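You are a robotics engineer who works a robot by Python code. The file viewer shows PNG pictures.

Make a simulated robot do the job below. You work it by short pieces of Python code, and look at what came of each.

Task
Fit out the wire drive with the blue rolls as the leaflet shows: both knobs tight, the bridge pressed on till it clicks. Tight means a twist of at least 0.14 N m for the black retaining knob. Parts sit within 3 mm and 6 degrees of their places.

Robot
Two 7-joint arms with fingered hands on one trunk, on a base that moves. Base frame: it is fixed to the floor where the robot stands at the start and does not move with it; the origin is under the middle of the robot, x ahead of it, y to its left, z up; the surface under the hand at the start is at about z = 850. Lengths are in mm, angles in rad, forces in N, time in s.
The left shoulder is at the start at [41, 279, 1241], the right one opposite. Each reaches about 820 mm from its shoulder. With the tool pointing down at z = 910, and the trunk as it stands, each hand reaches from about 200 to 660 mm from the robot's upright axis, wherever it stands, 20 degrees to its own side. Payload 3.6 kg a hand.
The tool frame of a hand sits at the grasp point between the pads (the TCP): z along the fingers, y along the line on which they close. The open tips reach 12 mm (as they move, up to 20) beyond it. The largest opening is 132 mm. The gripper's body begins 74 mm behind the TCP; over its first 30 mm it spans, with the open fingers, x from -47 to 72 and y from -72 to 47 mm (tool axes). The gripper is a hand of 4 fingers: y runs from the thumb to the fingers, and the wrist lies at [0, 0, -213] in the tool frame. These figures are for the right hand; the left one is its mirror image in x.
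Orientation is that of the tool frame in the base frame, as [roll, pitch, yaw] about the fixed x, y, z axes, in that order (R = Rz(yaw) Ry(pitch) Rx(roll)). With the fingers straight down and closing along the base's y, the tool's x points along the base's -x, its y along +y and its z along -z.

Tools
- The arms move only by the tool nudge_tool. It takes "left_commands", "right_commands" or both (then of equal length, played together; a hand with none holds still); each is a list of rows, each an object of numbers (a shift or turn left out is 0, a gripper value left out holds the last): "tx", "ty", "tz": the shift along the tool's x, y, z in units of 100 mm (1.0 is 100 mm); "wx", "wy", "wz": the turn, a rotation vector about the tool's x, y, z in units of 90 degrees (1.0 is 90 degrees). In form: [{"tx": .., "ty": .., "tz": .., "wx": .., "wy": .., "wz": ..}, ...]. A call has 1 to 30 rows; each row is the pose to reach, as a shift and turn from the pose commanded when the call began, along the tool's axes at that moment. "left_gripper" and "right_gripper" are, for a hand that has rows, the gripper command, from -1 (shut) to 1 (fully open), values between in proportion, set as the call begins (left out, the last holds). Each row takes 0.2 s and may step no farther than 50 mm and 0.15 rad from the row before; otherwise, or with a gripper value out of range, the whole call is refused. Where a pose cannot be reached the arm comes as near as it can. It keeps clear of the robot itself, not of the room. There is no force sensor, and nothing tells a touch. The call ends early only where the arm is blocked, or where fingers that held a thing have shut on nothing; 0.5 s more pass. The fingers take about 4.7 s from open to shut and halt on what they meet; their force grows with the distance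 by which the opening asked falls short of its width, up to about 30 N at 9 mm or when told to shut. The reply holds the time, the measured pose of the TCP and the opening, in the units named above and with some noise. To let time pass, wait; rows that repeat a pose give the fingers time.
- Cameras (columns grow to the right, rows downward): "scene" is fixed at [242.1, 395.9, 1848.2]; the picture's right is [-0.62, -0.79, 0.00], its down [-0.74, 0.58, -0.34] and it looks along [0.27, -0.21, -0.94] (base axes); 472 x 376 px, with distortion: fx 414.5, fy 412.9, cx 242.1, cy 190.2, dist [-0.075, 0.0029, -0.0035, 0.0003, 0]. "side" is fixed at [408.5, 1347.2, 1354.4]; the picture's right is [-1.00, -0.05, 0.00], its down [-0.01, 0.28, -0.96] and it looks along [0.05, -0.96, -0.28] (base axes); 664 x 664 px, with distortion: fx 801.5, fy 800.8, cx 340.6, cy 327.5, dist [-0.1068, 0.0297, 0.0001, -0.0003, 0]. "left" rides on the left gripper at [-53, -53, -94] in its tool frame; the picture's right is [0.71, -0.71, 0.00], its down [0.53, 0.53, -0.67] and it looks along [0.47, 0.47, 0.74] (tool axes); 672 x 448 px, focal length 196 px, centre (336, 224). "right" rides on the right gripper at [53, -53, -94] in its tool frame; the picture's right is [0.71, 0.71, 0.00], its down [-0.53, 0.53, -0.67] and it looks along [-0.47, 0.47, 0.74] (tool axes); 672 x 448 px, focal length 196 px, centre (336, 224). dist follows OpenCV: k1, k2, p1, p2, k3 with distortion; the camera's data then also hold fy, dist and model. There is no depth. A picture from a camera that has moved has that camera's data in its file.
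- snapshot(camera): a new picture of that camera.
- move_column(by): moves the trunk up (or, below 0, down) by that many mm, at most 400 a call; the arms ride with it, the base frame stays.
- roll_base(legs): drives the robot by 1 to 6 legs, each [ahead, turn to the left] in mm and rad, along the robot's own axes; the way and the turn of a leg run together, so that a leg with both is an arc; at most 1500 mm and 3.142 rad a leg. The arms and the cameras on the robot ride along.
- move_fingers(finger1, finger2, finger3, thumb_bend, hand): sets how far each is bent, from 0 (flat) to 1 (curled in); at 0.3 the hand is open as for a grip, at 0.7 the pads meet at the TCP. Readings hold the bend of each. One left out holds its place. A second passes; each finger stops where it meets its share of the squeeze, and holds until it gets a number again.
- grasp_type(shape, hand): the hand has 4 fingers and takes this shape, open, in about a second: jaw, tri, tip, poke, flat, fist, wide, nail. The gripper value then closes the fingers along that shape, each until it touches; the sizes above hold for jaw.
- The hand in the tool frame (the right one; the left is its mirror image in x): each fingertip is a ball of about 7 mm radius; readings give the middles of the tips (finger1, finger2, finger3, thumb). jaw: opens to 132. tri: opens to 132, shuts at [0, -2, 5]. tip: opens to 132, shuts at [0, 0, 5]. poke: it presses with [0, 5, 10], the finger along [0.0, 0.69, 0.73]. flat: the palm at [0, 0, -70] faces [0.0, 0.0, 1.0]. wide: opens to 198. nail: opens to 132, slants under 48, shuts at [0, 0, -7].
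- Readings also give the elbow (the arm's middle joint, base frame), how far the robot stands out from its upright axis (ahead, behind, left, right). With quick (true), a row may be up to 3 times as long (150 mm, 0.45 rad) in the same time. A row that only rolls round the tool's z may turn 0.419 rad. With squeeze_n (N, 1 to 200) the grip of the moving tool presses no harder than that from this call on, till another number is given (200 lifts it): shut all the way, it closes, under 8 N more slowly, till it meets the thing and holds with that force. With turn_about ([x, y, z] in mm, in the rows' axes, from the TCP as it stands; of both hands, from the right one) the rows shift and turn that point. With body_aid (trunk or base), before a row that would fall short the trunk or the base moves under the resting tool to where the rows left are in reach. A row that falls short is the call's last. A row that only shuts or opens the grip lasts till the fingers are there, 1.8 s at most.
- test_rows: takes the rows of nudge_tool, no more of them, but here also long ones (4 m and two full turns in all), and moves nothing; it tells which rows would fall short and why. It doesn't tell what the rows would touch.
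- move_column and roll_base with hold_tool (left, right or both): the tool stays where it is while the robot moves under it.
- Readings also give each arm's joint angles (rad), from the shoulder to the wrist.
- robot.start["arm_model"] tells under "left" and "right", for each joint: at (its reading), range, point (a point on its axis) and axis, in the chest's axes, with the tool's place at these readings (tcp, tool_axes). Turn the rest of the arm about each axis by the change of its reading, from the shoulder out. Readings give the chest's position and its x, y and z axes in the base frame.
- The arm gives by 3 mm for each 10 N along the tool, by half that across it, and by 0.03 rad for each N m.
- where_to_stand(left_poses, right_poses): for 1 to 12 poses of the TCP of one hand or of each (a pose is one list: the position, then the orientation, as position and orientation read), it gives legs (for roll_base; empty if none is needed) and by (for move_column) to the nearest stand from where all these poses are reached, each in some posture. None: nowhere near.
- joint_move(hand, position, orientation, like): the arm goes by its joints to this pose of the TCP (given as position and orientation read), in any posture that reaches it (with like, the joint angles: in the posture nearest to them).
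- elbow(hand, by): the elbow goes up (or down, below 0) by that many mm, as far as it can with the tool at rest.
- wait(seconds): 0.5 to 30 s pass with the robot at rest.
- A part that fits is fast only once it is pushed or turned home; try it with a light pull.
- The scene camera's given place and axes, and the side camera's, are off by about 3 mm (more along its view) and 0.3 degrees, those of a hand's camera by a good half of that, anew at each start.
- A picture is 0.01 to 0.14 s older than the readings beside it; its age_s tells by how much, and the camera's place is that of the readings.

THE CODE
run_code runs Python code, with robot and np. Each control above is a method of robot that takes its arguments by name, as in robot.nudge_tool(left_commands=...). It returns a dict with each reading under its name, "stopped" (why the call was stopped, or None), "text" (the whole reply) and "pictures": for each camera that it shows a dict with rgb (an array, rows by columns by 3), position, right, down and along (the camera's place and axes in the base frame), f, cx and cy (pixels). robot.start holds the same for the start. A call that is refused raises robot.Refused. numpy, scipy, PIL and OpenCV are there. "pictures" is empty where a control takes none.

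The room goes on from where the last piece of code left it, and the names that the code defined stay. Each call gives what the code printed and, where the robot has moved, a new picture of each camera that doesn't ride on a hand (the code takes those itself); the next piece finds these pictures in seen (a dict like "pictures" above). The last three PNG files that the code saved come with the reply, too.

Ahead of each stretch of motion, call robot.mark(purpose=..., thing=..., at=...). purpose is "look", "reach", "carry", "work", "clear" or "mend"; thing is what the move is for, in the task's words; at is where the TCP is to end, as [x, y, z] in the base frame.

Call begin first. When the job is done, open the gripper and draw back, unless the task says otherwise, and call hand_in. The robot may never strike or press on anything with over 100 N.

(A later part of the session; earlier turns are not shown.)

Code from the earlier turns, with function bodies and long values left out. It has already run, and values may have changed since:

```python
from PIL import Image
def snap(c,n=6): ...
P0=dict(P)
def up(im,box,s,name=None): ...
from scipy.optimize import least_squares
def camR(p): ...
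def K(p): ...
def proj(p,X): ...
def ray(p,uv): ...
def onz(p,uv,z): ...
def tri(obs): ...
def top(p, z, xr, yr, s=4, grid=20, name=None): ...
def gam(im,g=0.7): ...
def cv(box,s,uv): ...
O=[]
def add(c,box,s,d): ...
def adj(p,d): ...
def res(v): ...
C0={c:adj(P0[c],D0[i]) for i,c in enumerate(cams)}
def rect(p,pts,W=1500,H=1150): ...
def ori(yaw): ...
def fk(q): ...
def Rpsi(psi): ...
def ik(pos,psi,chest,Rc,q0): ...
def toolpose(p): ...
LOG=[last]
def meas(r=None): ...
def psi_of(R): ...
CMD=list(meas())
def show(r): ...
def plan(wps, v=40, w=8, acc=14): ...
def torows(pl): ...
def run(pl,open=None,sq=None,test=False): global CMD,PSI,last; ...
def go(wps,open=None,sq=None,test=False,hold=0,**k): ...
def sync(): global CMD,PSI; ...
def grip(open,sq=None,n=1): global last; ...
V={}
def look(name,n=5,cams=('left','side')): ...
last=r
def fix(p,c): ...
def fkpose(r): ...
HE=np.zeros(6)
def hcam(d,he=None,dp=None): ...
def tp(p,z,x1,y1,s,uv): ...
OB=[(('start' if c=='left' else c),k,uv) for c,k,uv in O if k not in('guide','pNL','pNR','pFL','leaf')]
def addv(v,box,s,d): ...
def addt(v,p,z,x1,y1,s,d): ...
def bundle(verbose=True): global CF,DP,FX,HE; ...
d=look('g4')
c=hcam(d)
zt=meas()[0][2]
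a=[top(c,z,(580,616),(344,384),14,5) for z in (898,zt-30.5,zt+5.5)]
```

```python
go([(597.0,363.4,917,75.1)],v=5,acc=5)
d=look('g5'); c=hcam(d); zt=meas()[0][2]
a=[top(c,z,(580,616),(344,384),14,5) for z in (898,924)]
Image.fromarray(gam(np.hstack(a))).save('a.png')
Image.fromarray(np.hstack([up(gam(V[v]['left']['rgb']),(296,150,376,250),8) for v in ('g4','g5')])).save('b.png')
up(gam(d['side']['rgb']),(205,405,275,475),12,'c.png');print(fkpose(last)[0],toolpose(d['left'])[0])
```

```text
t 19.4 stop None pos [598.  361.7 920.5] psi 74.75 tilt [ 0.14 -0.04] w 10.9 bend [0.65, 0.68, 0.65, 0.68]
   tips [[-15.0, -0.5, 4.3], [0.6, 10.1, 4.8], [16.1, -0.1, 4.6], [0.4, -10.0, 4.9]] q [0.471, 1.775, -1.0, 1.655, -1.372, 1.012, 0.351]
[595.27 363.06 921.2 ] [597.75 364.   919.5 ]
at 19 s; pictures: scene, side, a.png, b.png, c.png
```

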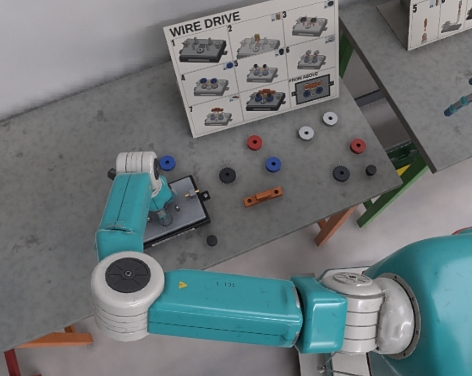

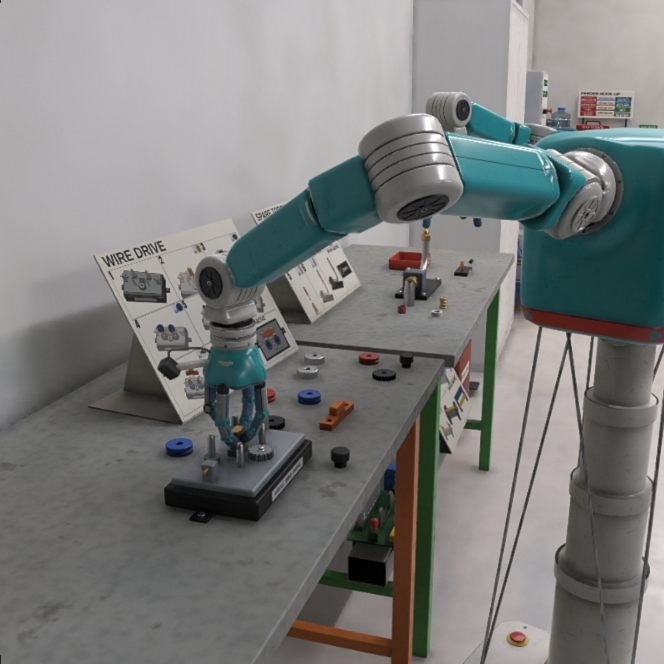

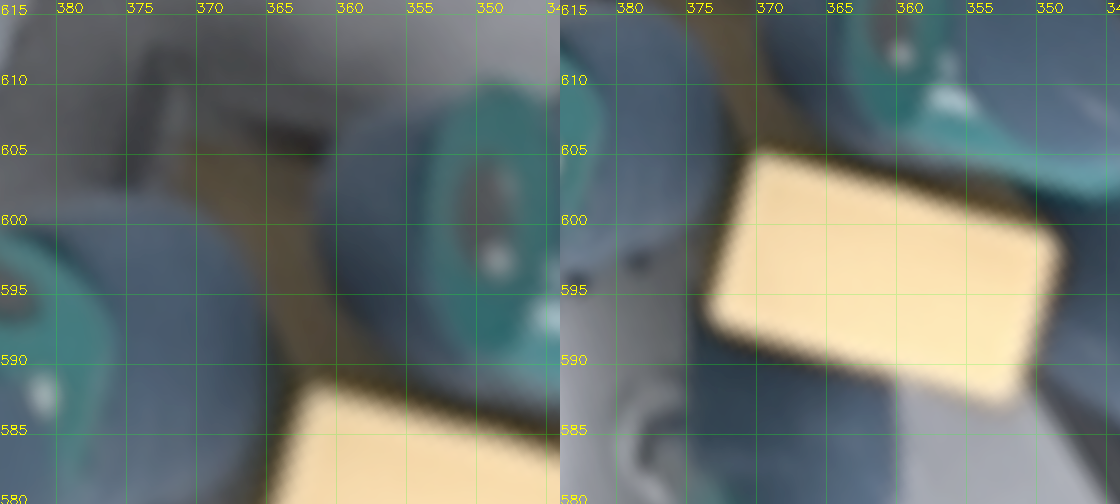

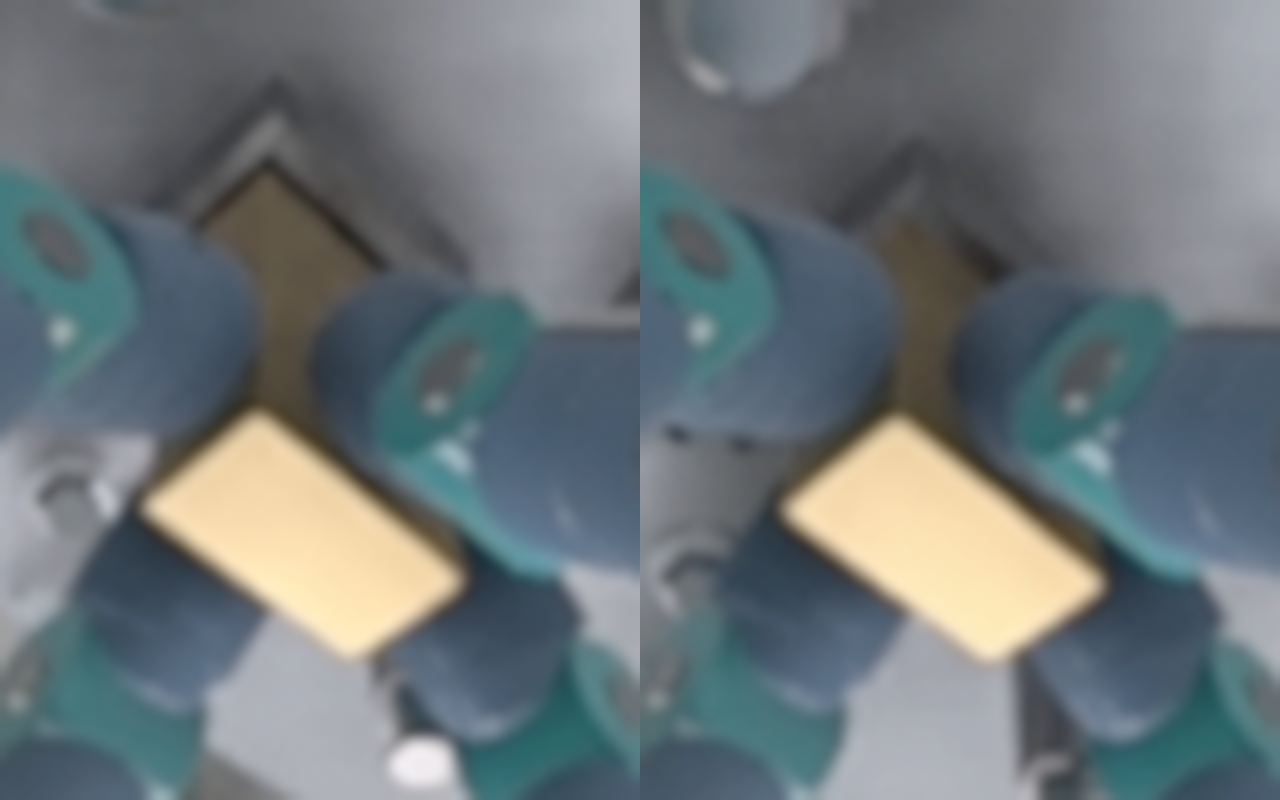

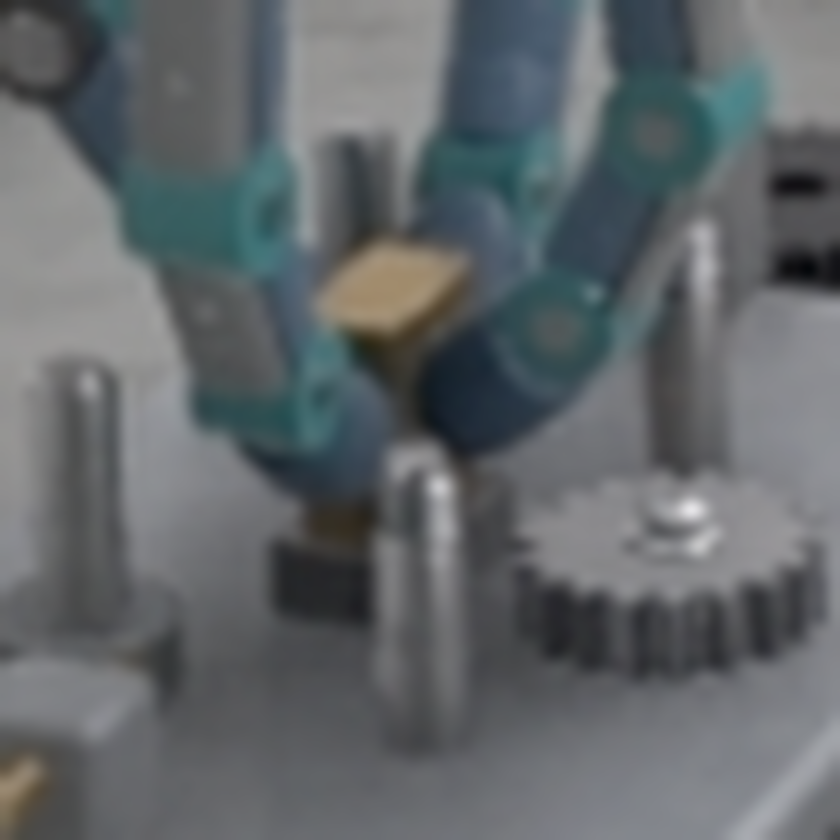

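```python
print('rise of guide over table',fkpose(V['g5']['r'])[0][2]-fkpose(V['g2']['r'])[0][2])
robot.mark(purpose='clear',thing='brass wire guide',at=[597,363,955])
grip(32)
go([(597.0,363.4,955,75.1)])
robot.mark(purpose='reach',thing='black gear',at=[577,178,863])
r=robot.grasp_type(shape='tip',hand='left'); last=r; LOG.append(r); show(r)
d=look('t0'); up(gam(d['side']['rgb']),(150,330,330,500),6,'c.png')
go([(581,215,955,38),(577.6,178,900,30)],open=60,v=22)
d=look('a0'); c=hcam(d)
up(gam(d['left']['rgb']),(0,0,672,448),2,'a.png')
Image.fromarray(gam(top(c,860,(545,610),(145,210),14,5))).save('b.png')
print(fkpose(last)[0],toolpose(d['left'])[0])
```

```text
rise of guide over table 39.44447655921999
t 20.5 stop None pos [597.3 362.6 916.3] psi 74.86 tilt [-0.06 -0.1 ] w 31.3 bend [0.6, 0.61, 0.6, 0.61]
   tips [[-22.6, 0.6, 5.2], [0.4, 21.7, 4.8], [23.3, 0.5, 4.8], [0.6, -22.2, 5.0]] q [0.469, 1.772, -1.002, 1.651, -1.372, 1.012, 0.347]
t 21.6 stop None pos [597.  360.8 956.3] psi 74.86 tilt [ 0.06 -0.13] w 31.4 bend [0.6, 0.6, 0.6, 0.61]
   tips [[-22.6, 0.6, 5.2], [0.4, 23.4, 5.2], [23.3, 0.5, 4.8], [0.6, -22.2, 5.0]] q [0.496, 1.847, -0.967, 1.693, -1.318, 1.07, 0.339]
t 22.5 stop None pos [597.4 361.2 957.5] psi 74.86 tilt [-0.06 -0.1 ] w 126.6 bend [0.1, 0.31, 0.1, 0.32]
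   tips [[-92.8, 0.4, -5.6], [0.7, 71.1, 6.1], [91.8, 0.7, -5.9], [0.2, -72.1, 6.0]] q [0.497, 1.847, -0.965, 1.691, -1.318, 1.073, 0.337]
t 25.5 stop None pos [578.2 176.1 897.7] psi 29.89 tilt [-0.05  0.08] w 60.1 bend [0.05, 0.52, 0.06, 0.51]
   tips [[-97.3, 0.4, -9.6], [0.4, 36.7, 5.2], [95.3, -0.5, -7.6], [-0.1, -37.1, 4.8]] q [0.747, 1.384, -1.023, 1.765, -1.707, 1.271, 0.101]
[575.62 175.91 899.26] [579.29 176.32 896.59]
at 26 s; pictures: scene, side, c.png, a.png, b.png
```

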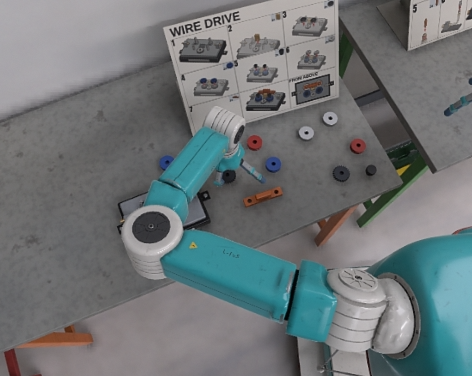

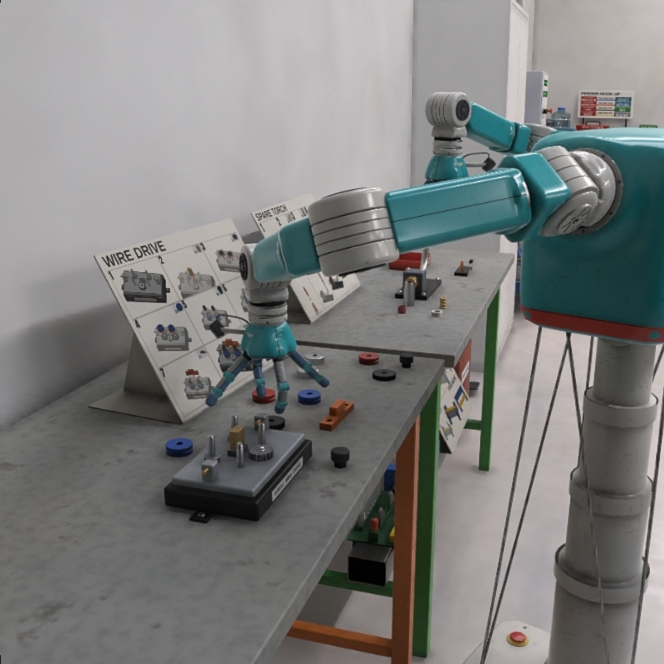

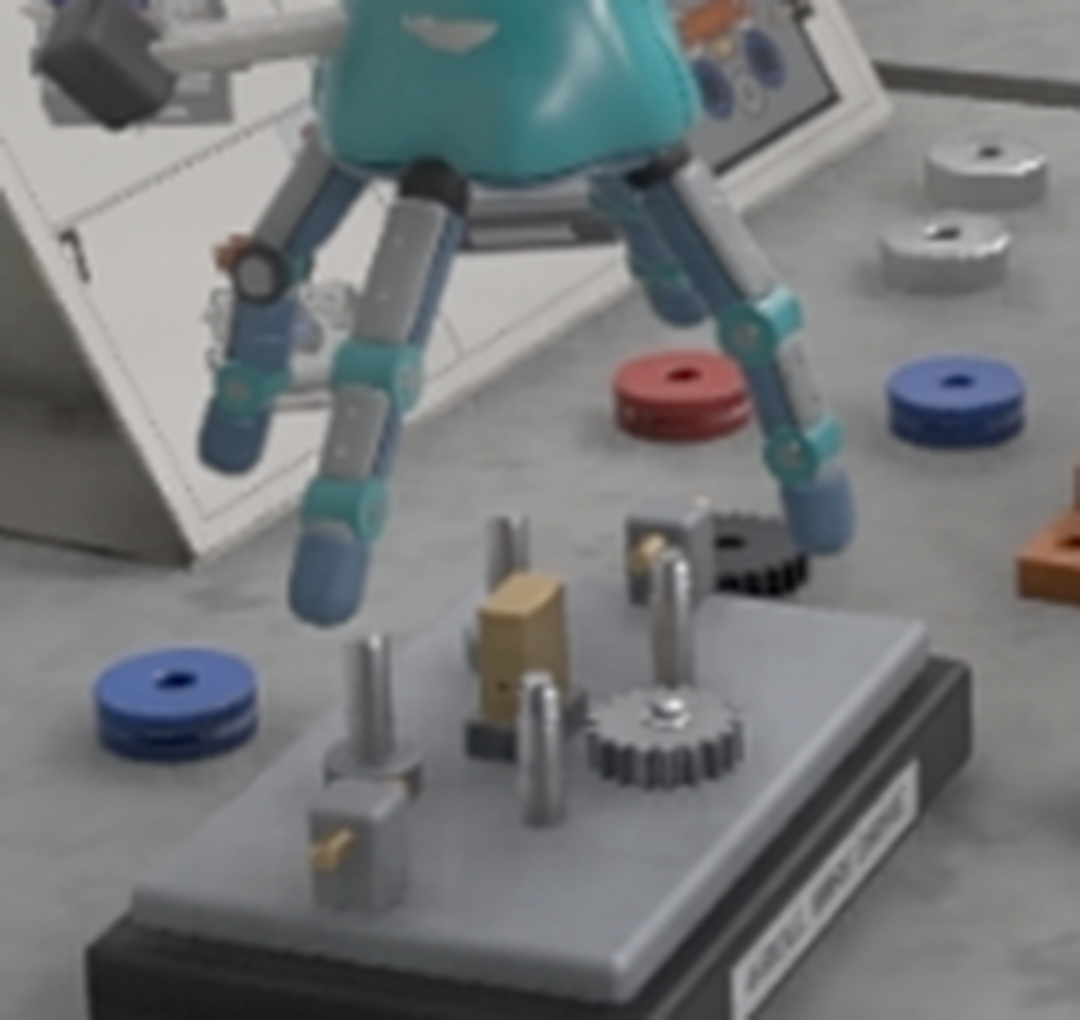

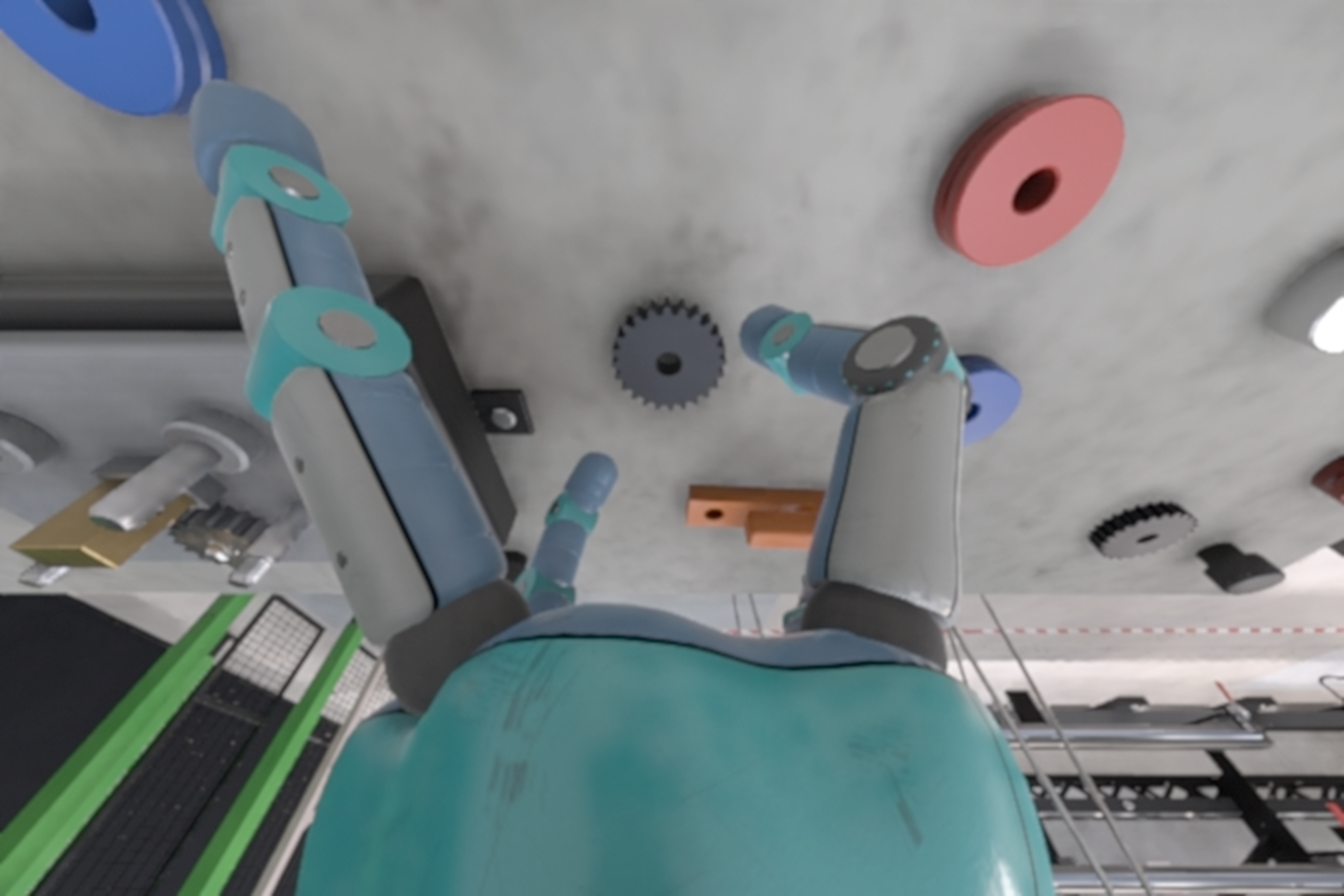

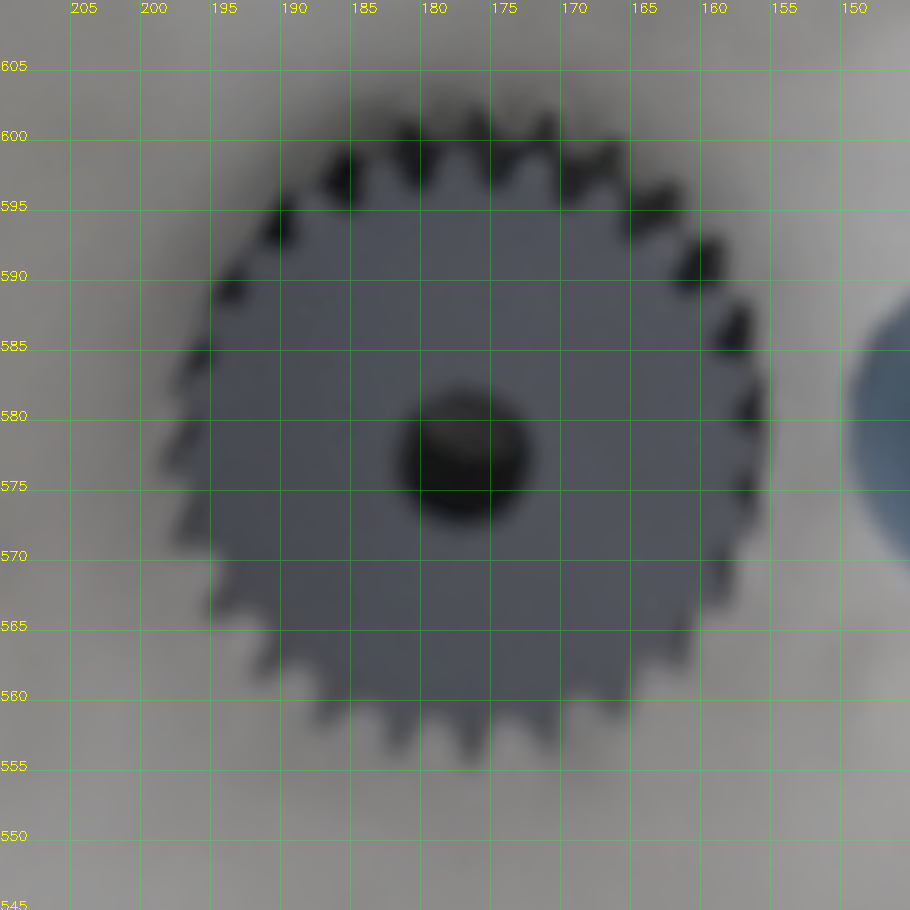

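```python
from scipy.ndimage import map_coordinates, gaussian_filter1d
def samp(p,X):
    uv=proj(p,X); im=p['rgb'].astype(float)
    return np.stack([map_coordinates(im[...,k],[uv[...,1],uv[...,0]],order=3,mode='nearest') for k in range(3)],-1)
def circ(p,z,c,r,span=1.6,ang=None,fixr=False):
    c=np.array(c[:2],float); a=np.radians(np.arange(0,360,6) if ang is None else ang); e=np.stack([np.cos(a),np.sin(a)],-1); r0=r
    for it in range(3):
        rr=r+np.linspace(-span,span,41)
        X=np.concatenate([c+e[:,None]*rr[None,:,None],np.full((len(a),41,1),z)],-1)
        g=np.linalg.norm(gaussian_filter1d(samp(p,X),2,axis=1,order=1,mode='nearest'),axis=-1)
        pts=c+e*rr[g.argmax(1)][:,None]
        s=least_squares(lambda x:np.r_[np.linalg.norm(pts-x[:2],axis=1)-x[2],(x[2]-r0)*(100 if fixr else 0)],[*c,r],loss='cauchy',f_scale=.2)
        c,r=s.x[:2],s.x[2]
    return c,round(r,2),round(float(np.median(np.abs(s.fun))),2)
def teeth(p,z,c,r,ns,ang=None):
    a=np.radians(np.arange(0,360,.5) if ang is None else ang)
    s=samp(p,np.stack([c[0]+r*np.cos(a),c[1]+r*np.sin(a),np.full_like(a,z)],-1)).mean(-1)
    s0=samp(p,np.stack([c[0]+(r-4)*np.cos(a),c[1]+(r-4)*np.sin(a),np.full_like(a,z)],-1)).mean(-1)
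    m=-np.abs(s-s0); m-=m.mean()
    return [(n,round(abs((m*np.exp(1j*n*a)).mean()),2),round(np.degrees(np.angle((m*np.exp(1j*n*a)).mean()))/n,2)) for n in ns]
cc=circ(c,860,(577.3,176.8),4.9);print(cc,teeth(c,860,cc[0],20.6,range(23,29)))
print(teeth(CF['start'],898,FX['pin'],16.3,range(17,24)));print(teeth(CF['g0'],898,FX['pin'],16.3,range(17,24)))
dl=cc[0]-meas()[0][:2]
go([(*(CMD[0][:2]+dl),865.2,30)])
grip(0,sq=10)
d=look('a1'); c=hcam(d); print(circ(c,860,cc[0],4.9),fkpose(last)[0],toolpose(d['left'])[0])
up(gam(d['left']['rgb']),(236,130,436,290),6,'a.png')
Image.fromarray(gam(np.hstack([top(CF[v],898,(540,590),(347,397),14,5) for v in('start','g0')]))).save('b.png')
Image.fromarray(gam(np.hstack([top(hcam(V['t0']),z,(535,650),(300,420),7,10) for z in(898,924)]))).save('c.png')
```

```text
(array([577.38, 176.82]), np.float64(4.84), 0.07) [(23, np.float64(0.55), np.float64(-4.01)), (24, np.float64(7.79), np.float64(1.49)), (25, np.float64(0.4), np.float64(0.11)), (26, np.float64(0.58), np.float64(-1.09)), (27, np.float64(0.69), np.float64(5.76)), (28, np.float64(0.14), np.float64(4.89))]
[(17, np.float64(3.23), np.float64(7.46)), (18, np.float64(3.43), np.float64(2.34)), (19, np.float64(4.07), np.float64(4.04)), (20, np.float64(0.49), np.float64(3.85)), (21, np.float64(0.27), np.float64(5.61)), (22, np.float64(0.46), np.float64(3.93)), (23, np.float64(0.27), np.float64(-0.23))]
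[(17, np.float64(5.06), np.float64(7.81)), (18, np.float64(0.68), np.float64(6.35)), (19, np.float64(1.44), np.float64(6.46)), (20, np.float64(1.01), np.float64(7.19)), (21, np.float64(0.64), np.float64(-8.12)), (22, np.float64(0.74), np.float64(4.65)), (23, np.float64(0.52), np.float64(-6.75))]
t 26.5 stop None pos [576.9 177.3 864.7] psi 29.89 tilt [-0.02  0.03] w 60.1 bend [0.05, 0.52, 0.06, 0.51]
   tips [[-97.3, 0.4, -9.6], [0.4, 36.7, 5.2], [95.3, -0.5, -7.6], [-0.1, -37.1, 4.8]] q [0.707, 1.335, -1.047, 1.716, -1.758, 1.216, 0.093]
t 28.2 stop None pos [576.9 177.6 864.6] psi 29.89 tilt [-0.02  0.03] w 40.1 bend [0.13, 0.6, 0.14, 0.57]
   tips [[-89.7, -0.1, -3.7], [-0.1, 24.0, 5.0], [86.9, -0.6, -1.5], [-0.2, -25.8, 4.7]] q [0.707, 1.335, -1.047, 1.716, -1.758, 1.216, 0.094]
(array([576.2 , 176.93]), np.float64(4.82), 0.01) [576.08 177.62 865.73] [578.42 178.48 863.89]
at 28 s; pictures: scene, side, a.png, b.png, c.png
```

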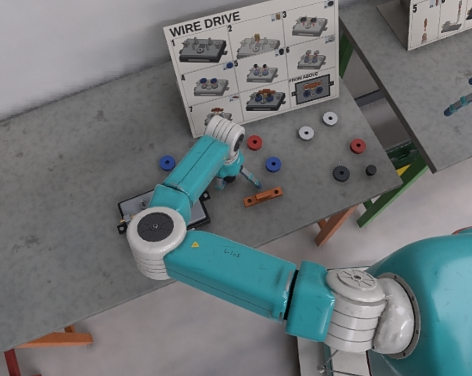

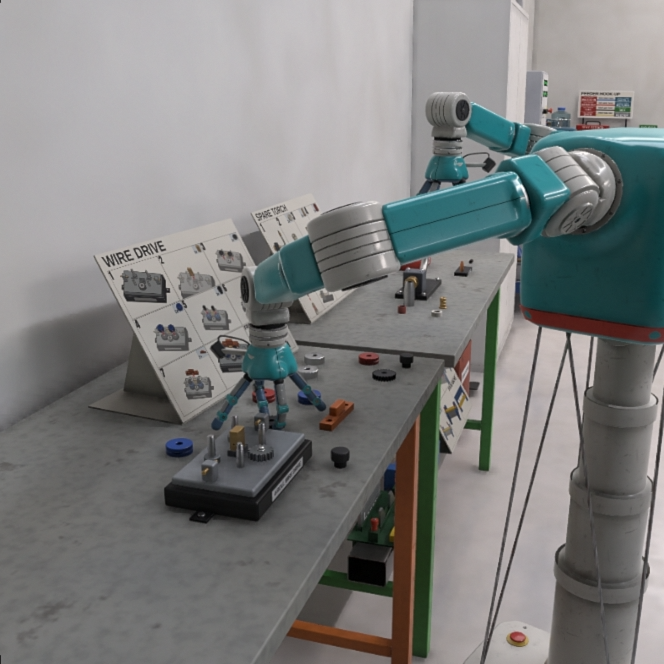

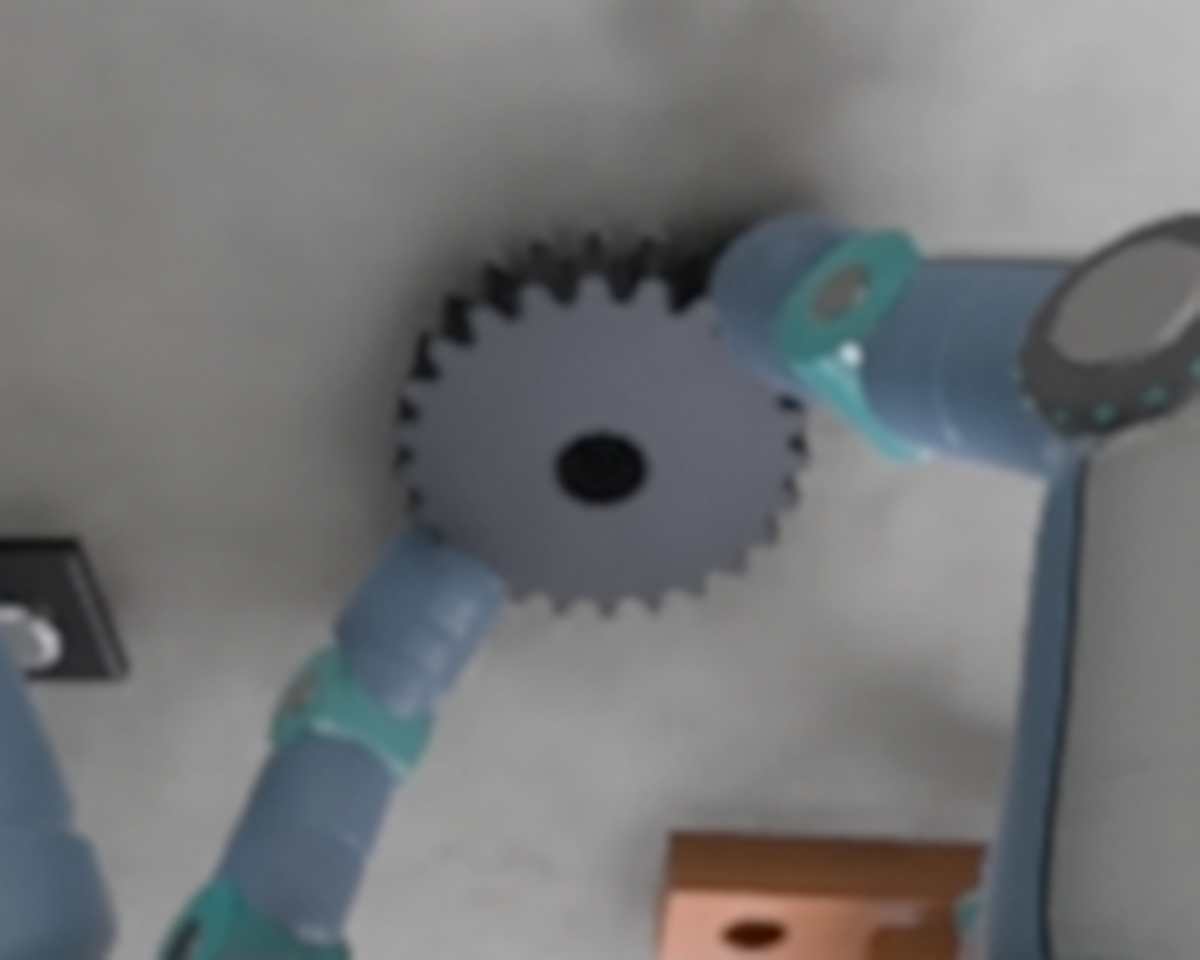

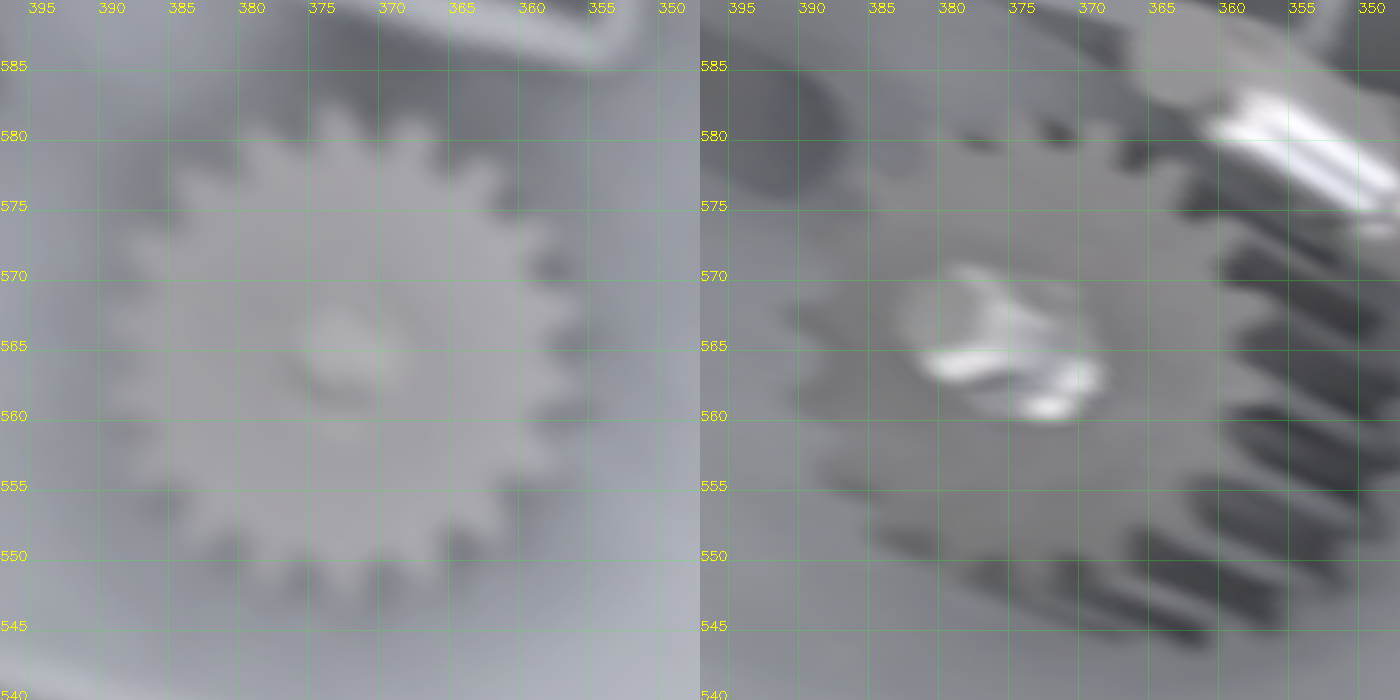

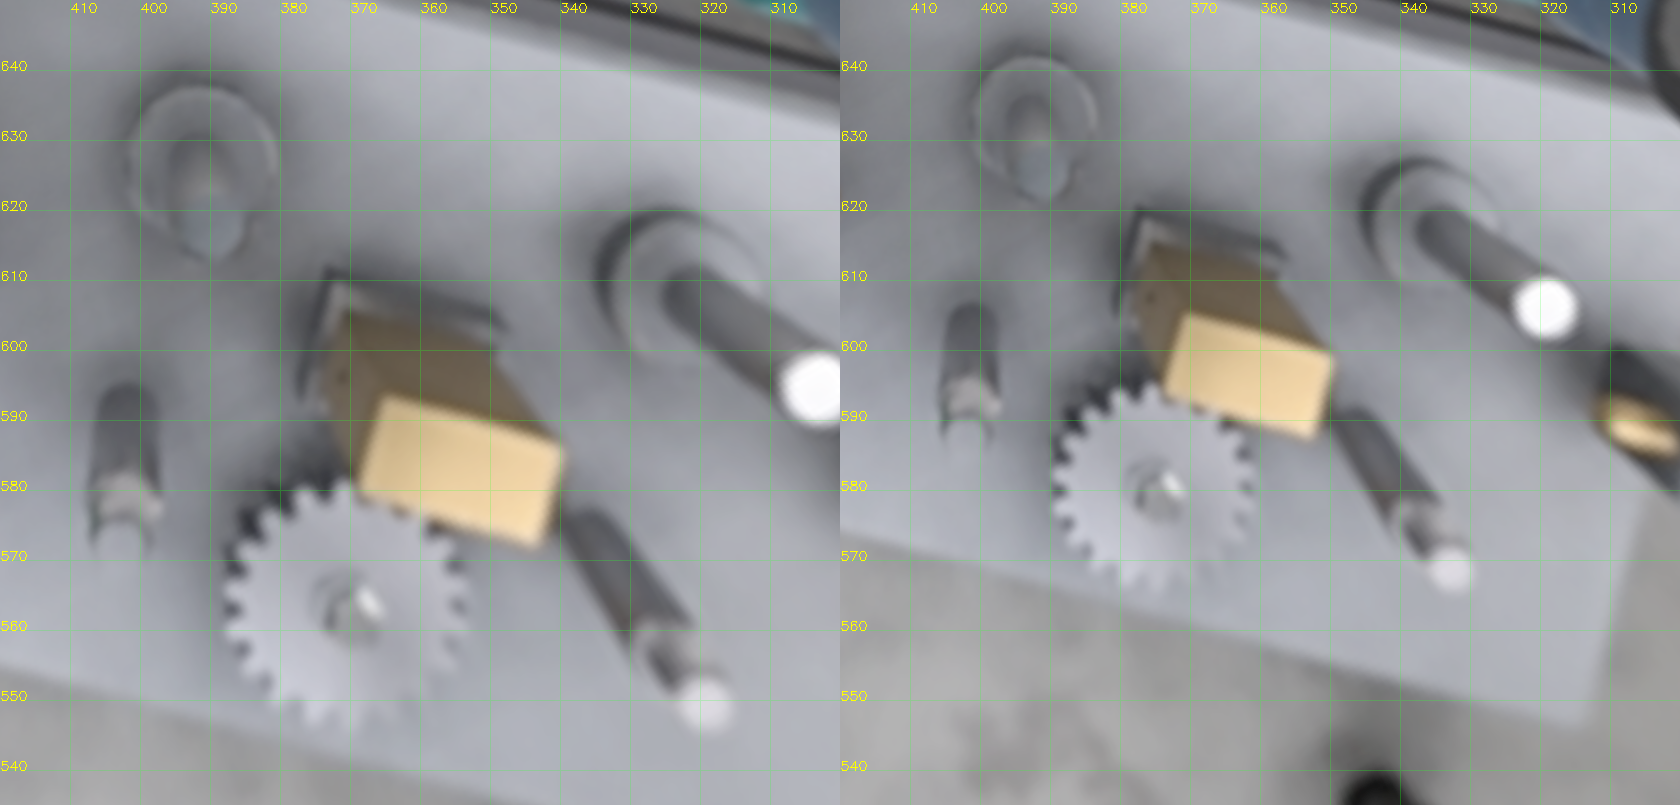

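```python
ct=hcam(V['t0'])
for n,uv,r_ in [('BR',(705.5,307.5),4.2),('FR',(610,570),3.3),('FL',(127,436),3.3),('BL',(203,178),3.8)]:
    q=circ(ct,924,(650-uv[1]/7,420-uv[0]/7),r_,span=1.0);print(n,q,(650-uv[1]/7,420-uv[0]/7))
print(circ(ct,898,(626.7,391),11,span=1),circ(ct,898,(608.6,321.7),11,span=1))
robot.mark(purpose='carry',thing='black gear',at=[586,403,903])
go([(CMD[0][0],CMD[0][1],925,30),(583,290,962,45),(586.2,403.6,962,55),(586.2,403.6,946,55)])
d=look('a2'); c=hcam(d); zt=meas()[0][2]
print(circ(c,zt-4.5,meas()[0][:2]-.6,4.9),fkpose(last)[0],toolpose(d['left'])[0])
up(gam(d['left']['rgb']),(136,0,536,300),3,'a.png')
Image.fromarray(gam(np.hstack([top(c,z,(545,650),(305,425),7,10) for z in(898,924)]))).save('b.png')
up(gam(d['side']['rgb']),(195,395,285,485),10,'c.png');
```

```text
BR (array([606.07, 319.18]), np.float64(4.13), 0.06) (606.0714285714286, 319.2142857142857)
FR (array([568.75, 332.68]), np.float64(2.89), 0.1) (568.5714285714286, 332.8571428571429)
FL (array([587.64, 402.09]), np.float64(2.69), 0.11) (587.7142857142857, 401.85714285714283)
BL (array([625.52, 391.07]), np.float64(3.64), 0.07) (624.5714285714286, 391.0)
(array([626.33, 391.34]), np.float64(11.14), 0.16) (array([608.19, 321.59]), np.float64(10.95), 0.16)
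t 30.8 stop None pos [585.6 402.3 946.2] psi 55.04 tilt [-0.07  0.26] w 40.1 bend [0.26, 0.6, 0.26, 0.57]
   tips [[-75.6, -0.3, 4.1], [-0.1, 24.0, 5.0], [76.4, -0.1, 4.5], [-0.2, -25.8, 4.7]] q [0.436, 1.906, -1.033, 1.672, -1.241, 0.97, -0.126]
(array([585.73, 401.6 ]), np.float64(5.22), 0.08) [584.76 401.68 947.23] [587.16 403.12 944.99]
at 31 s; pictures: scene, side, a.png, b.png, c.png
```

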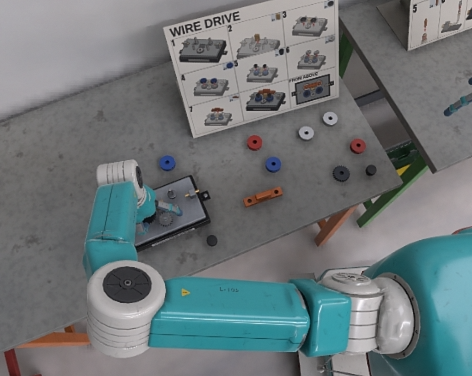

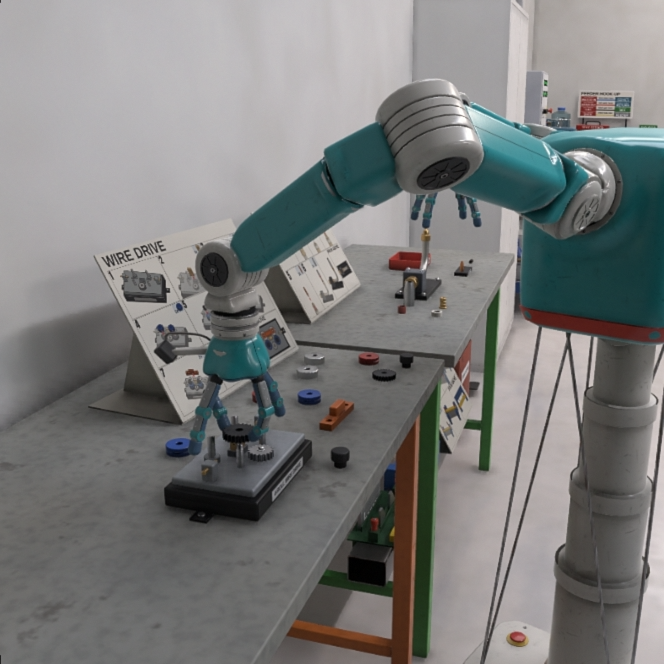

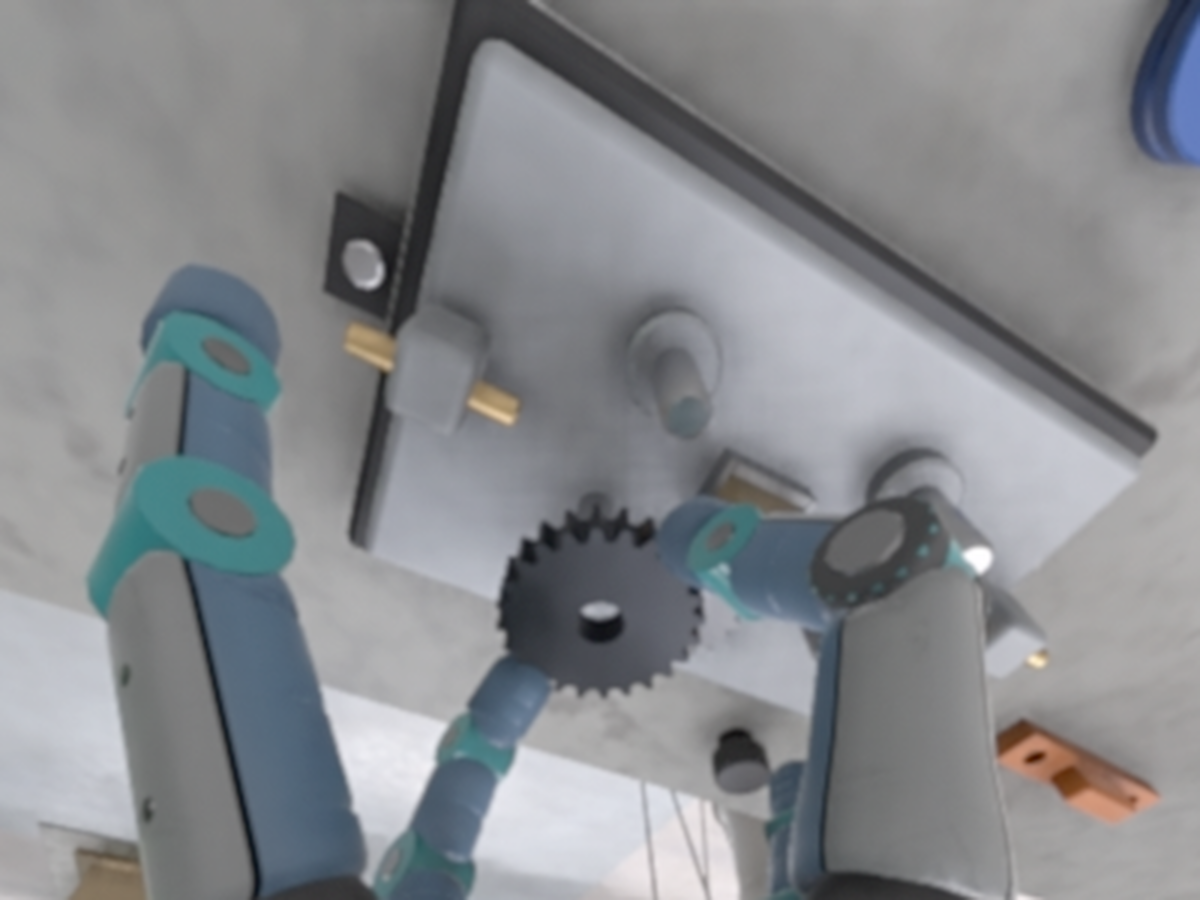

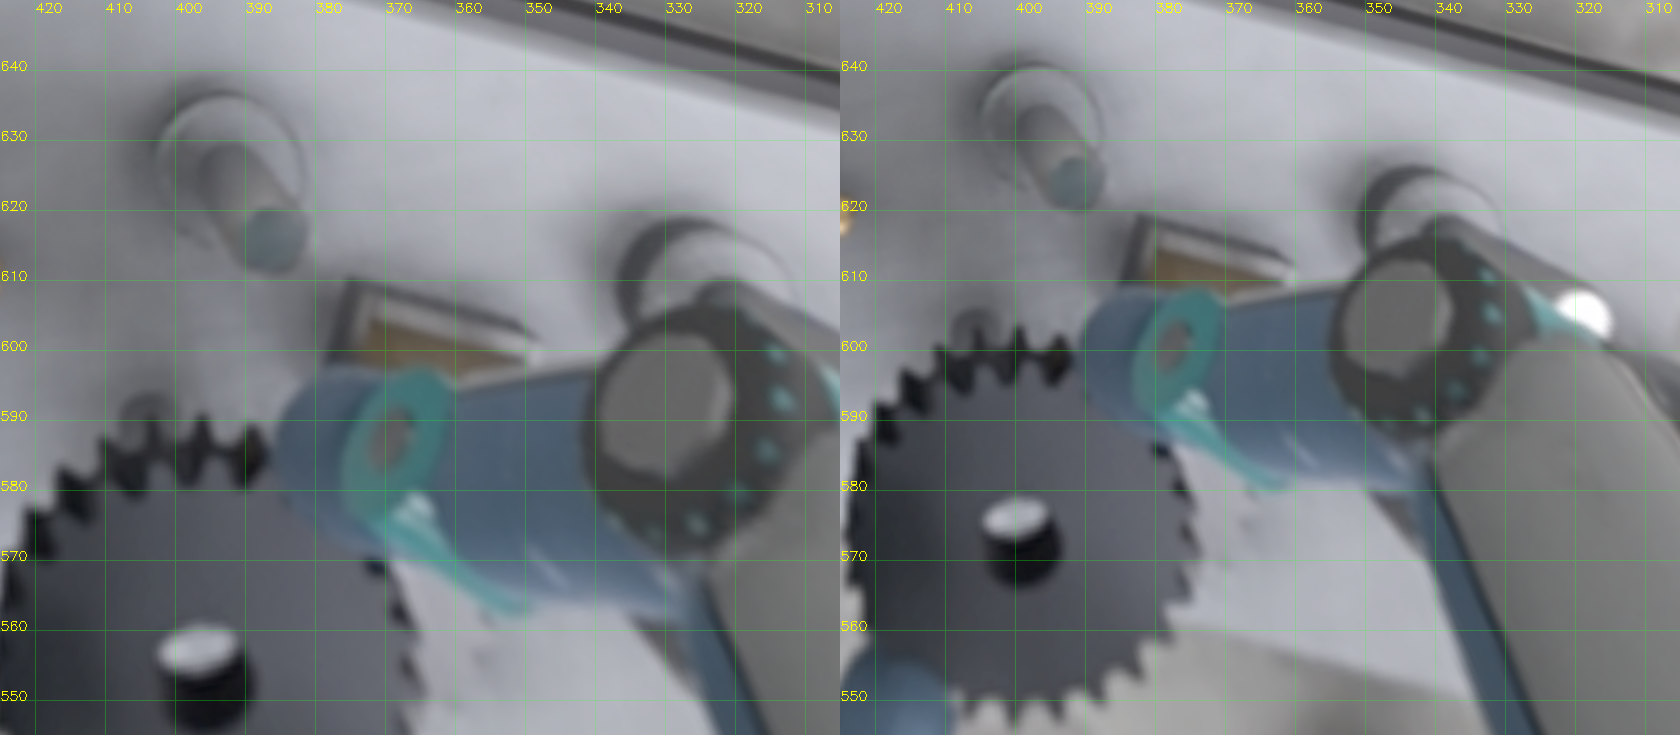

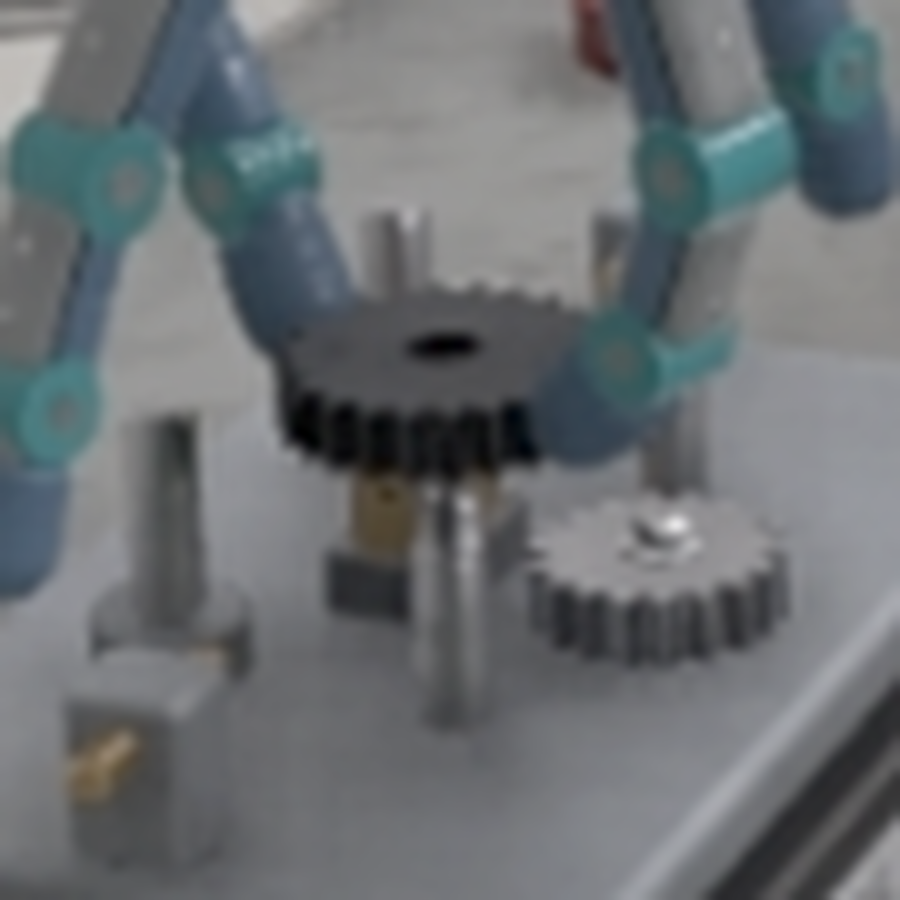

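```python
def hole_tool(v,zoff,r_=4.85,guess=(0,0)):
    c=hcam(V[v]); p,R=meas(V[v]['r'])
    q=circ(c,p[2]-zoff,p[:2]+guess,r_); return R.T@(np.r_[q[0],p[2]-zoff]-p),q[1:]
ht=hole_tool('a1',4.5)[0];print(ht)
p,R=meas(); print('hole',p+R@(ht+[0,0,10]))
print('base now',circ(c,888,(586,402.6),4.5,span=1,ang=np.arange(-50,71,4),fixr=True),'t0',circ(ct,888,(586,402),4.5,span=1,ang=np.arange(-80,81,4)))
print('sh',circ(c,898,(626,392),11,span=1), circ(c,924,(604.3,318.9),4.13,span=1,ang=np.arange(-140,50,6)))
Image.fromarray(gam(np.hstack([top(q,888,(570,610),(383,423),16,5) for q in(c,ct)]))).save('b.png')
```

```text
[ 0.88 -0.29  4.5 ]
hole [585.31 401.48 931.7 ]
base now (array([584.97, 403.01]), np.float64(4.5), 0.06) t0 (array([586.12, 401.98]), np.float64(4.84), 0.05)
sh (array([625.05, 392.23]), np.float64(11.14), 0.1) (array([604.15, 319.32]), np.float64(4.18), 0.05)
at 31 s; pictures: b.png
```

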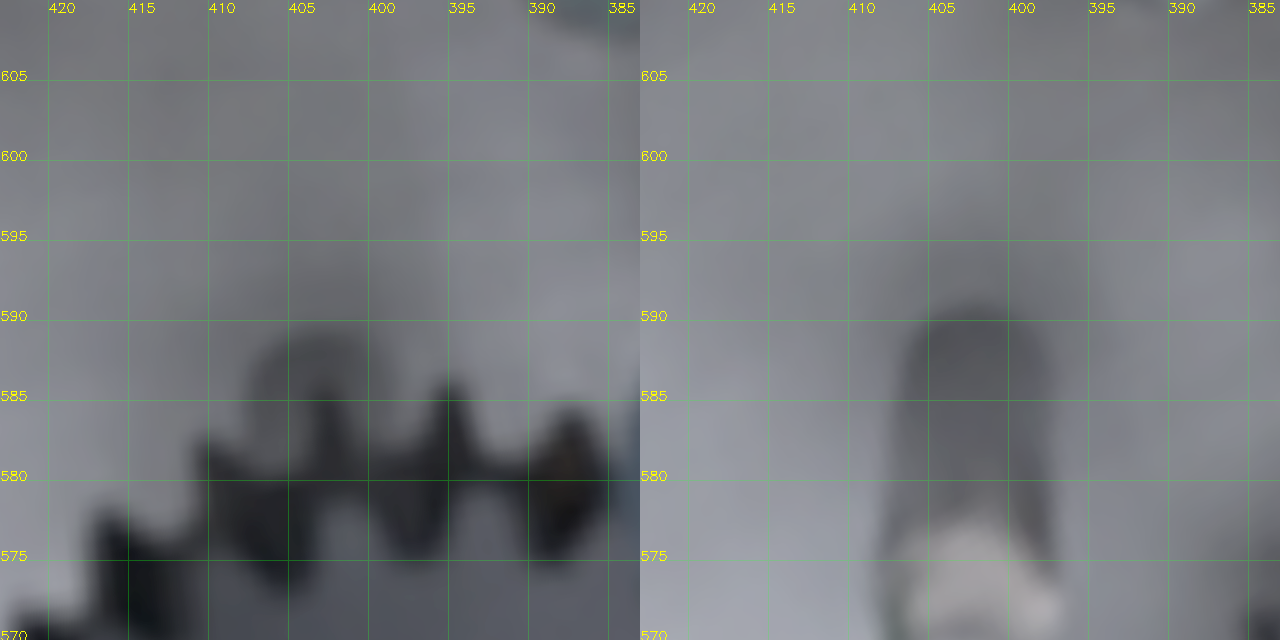

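```python
go([(585.8,404.9,939.5,55),(585.8,404.9,924,55)],v=6,acc=6)
print(fkpose(last)[0])
def fing(**k):
    global last
    r=robot.move_fingers(hand='left',**k); last=r; LOG.append(r); show(r); return r
fing(finger1=0,finger3=0)
d=look('a3'); c=hcam(d); zt=meas()[0][2];print(fkpose(last)[0])
up(gam(d['left']['rgb']),(136,0,536,300),3,'a.png')
up(gam(d['side']['rgb']),(175,395,305,495),8,'c.png');
```

```text
t 32.1 stop None pos [586.8 404.3 924.8] psi 55.04 tilt [-0.07  0.26] w 40.5 bend [0.26, 0.6, 0.26, 0.57]
   tips [[-75.6, -0.3, 4.1], [0.4, 24.2, 4.4], [76.4, -0.1, 4.5], [-0.2, -25.8, 4.7]] q [0.415, 1.864, -1.049, 1.648, -1.267, 0.935, -0.124]
[584.04 404.8  925.42]
t 33.1 stop None pos [586.9 404.3 924.7] psi 55.04 tilt [-0.02  0.23] w 76.1 bend [0.14, 0.6, 0.13, 0.57]
   tips [[-87.5, -0.1, -1.8], [0.4, 24.2, 4.4], [89.5, 0.2, -4.8], [-0.2, -25.8, 4.7]] q [0.415, 1.862, -1.047, 1.648, -1.269, 0.937, -0.124]
[584.13 404.17 925.02]
at 33 s; pictures: scene, side, a.png, c.png
```

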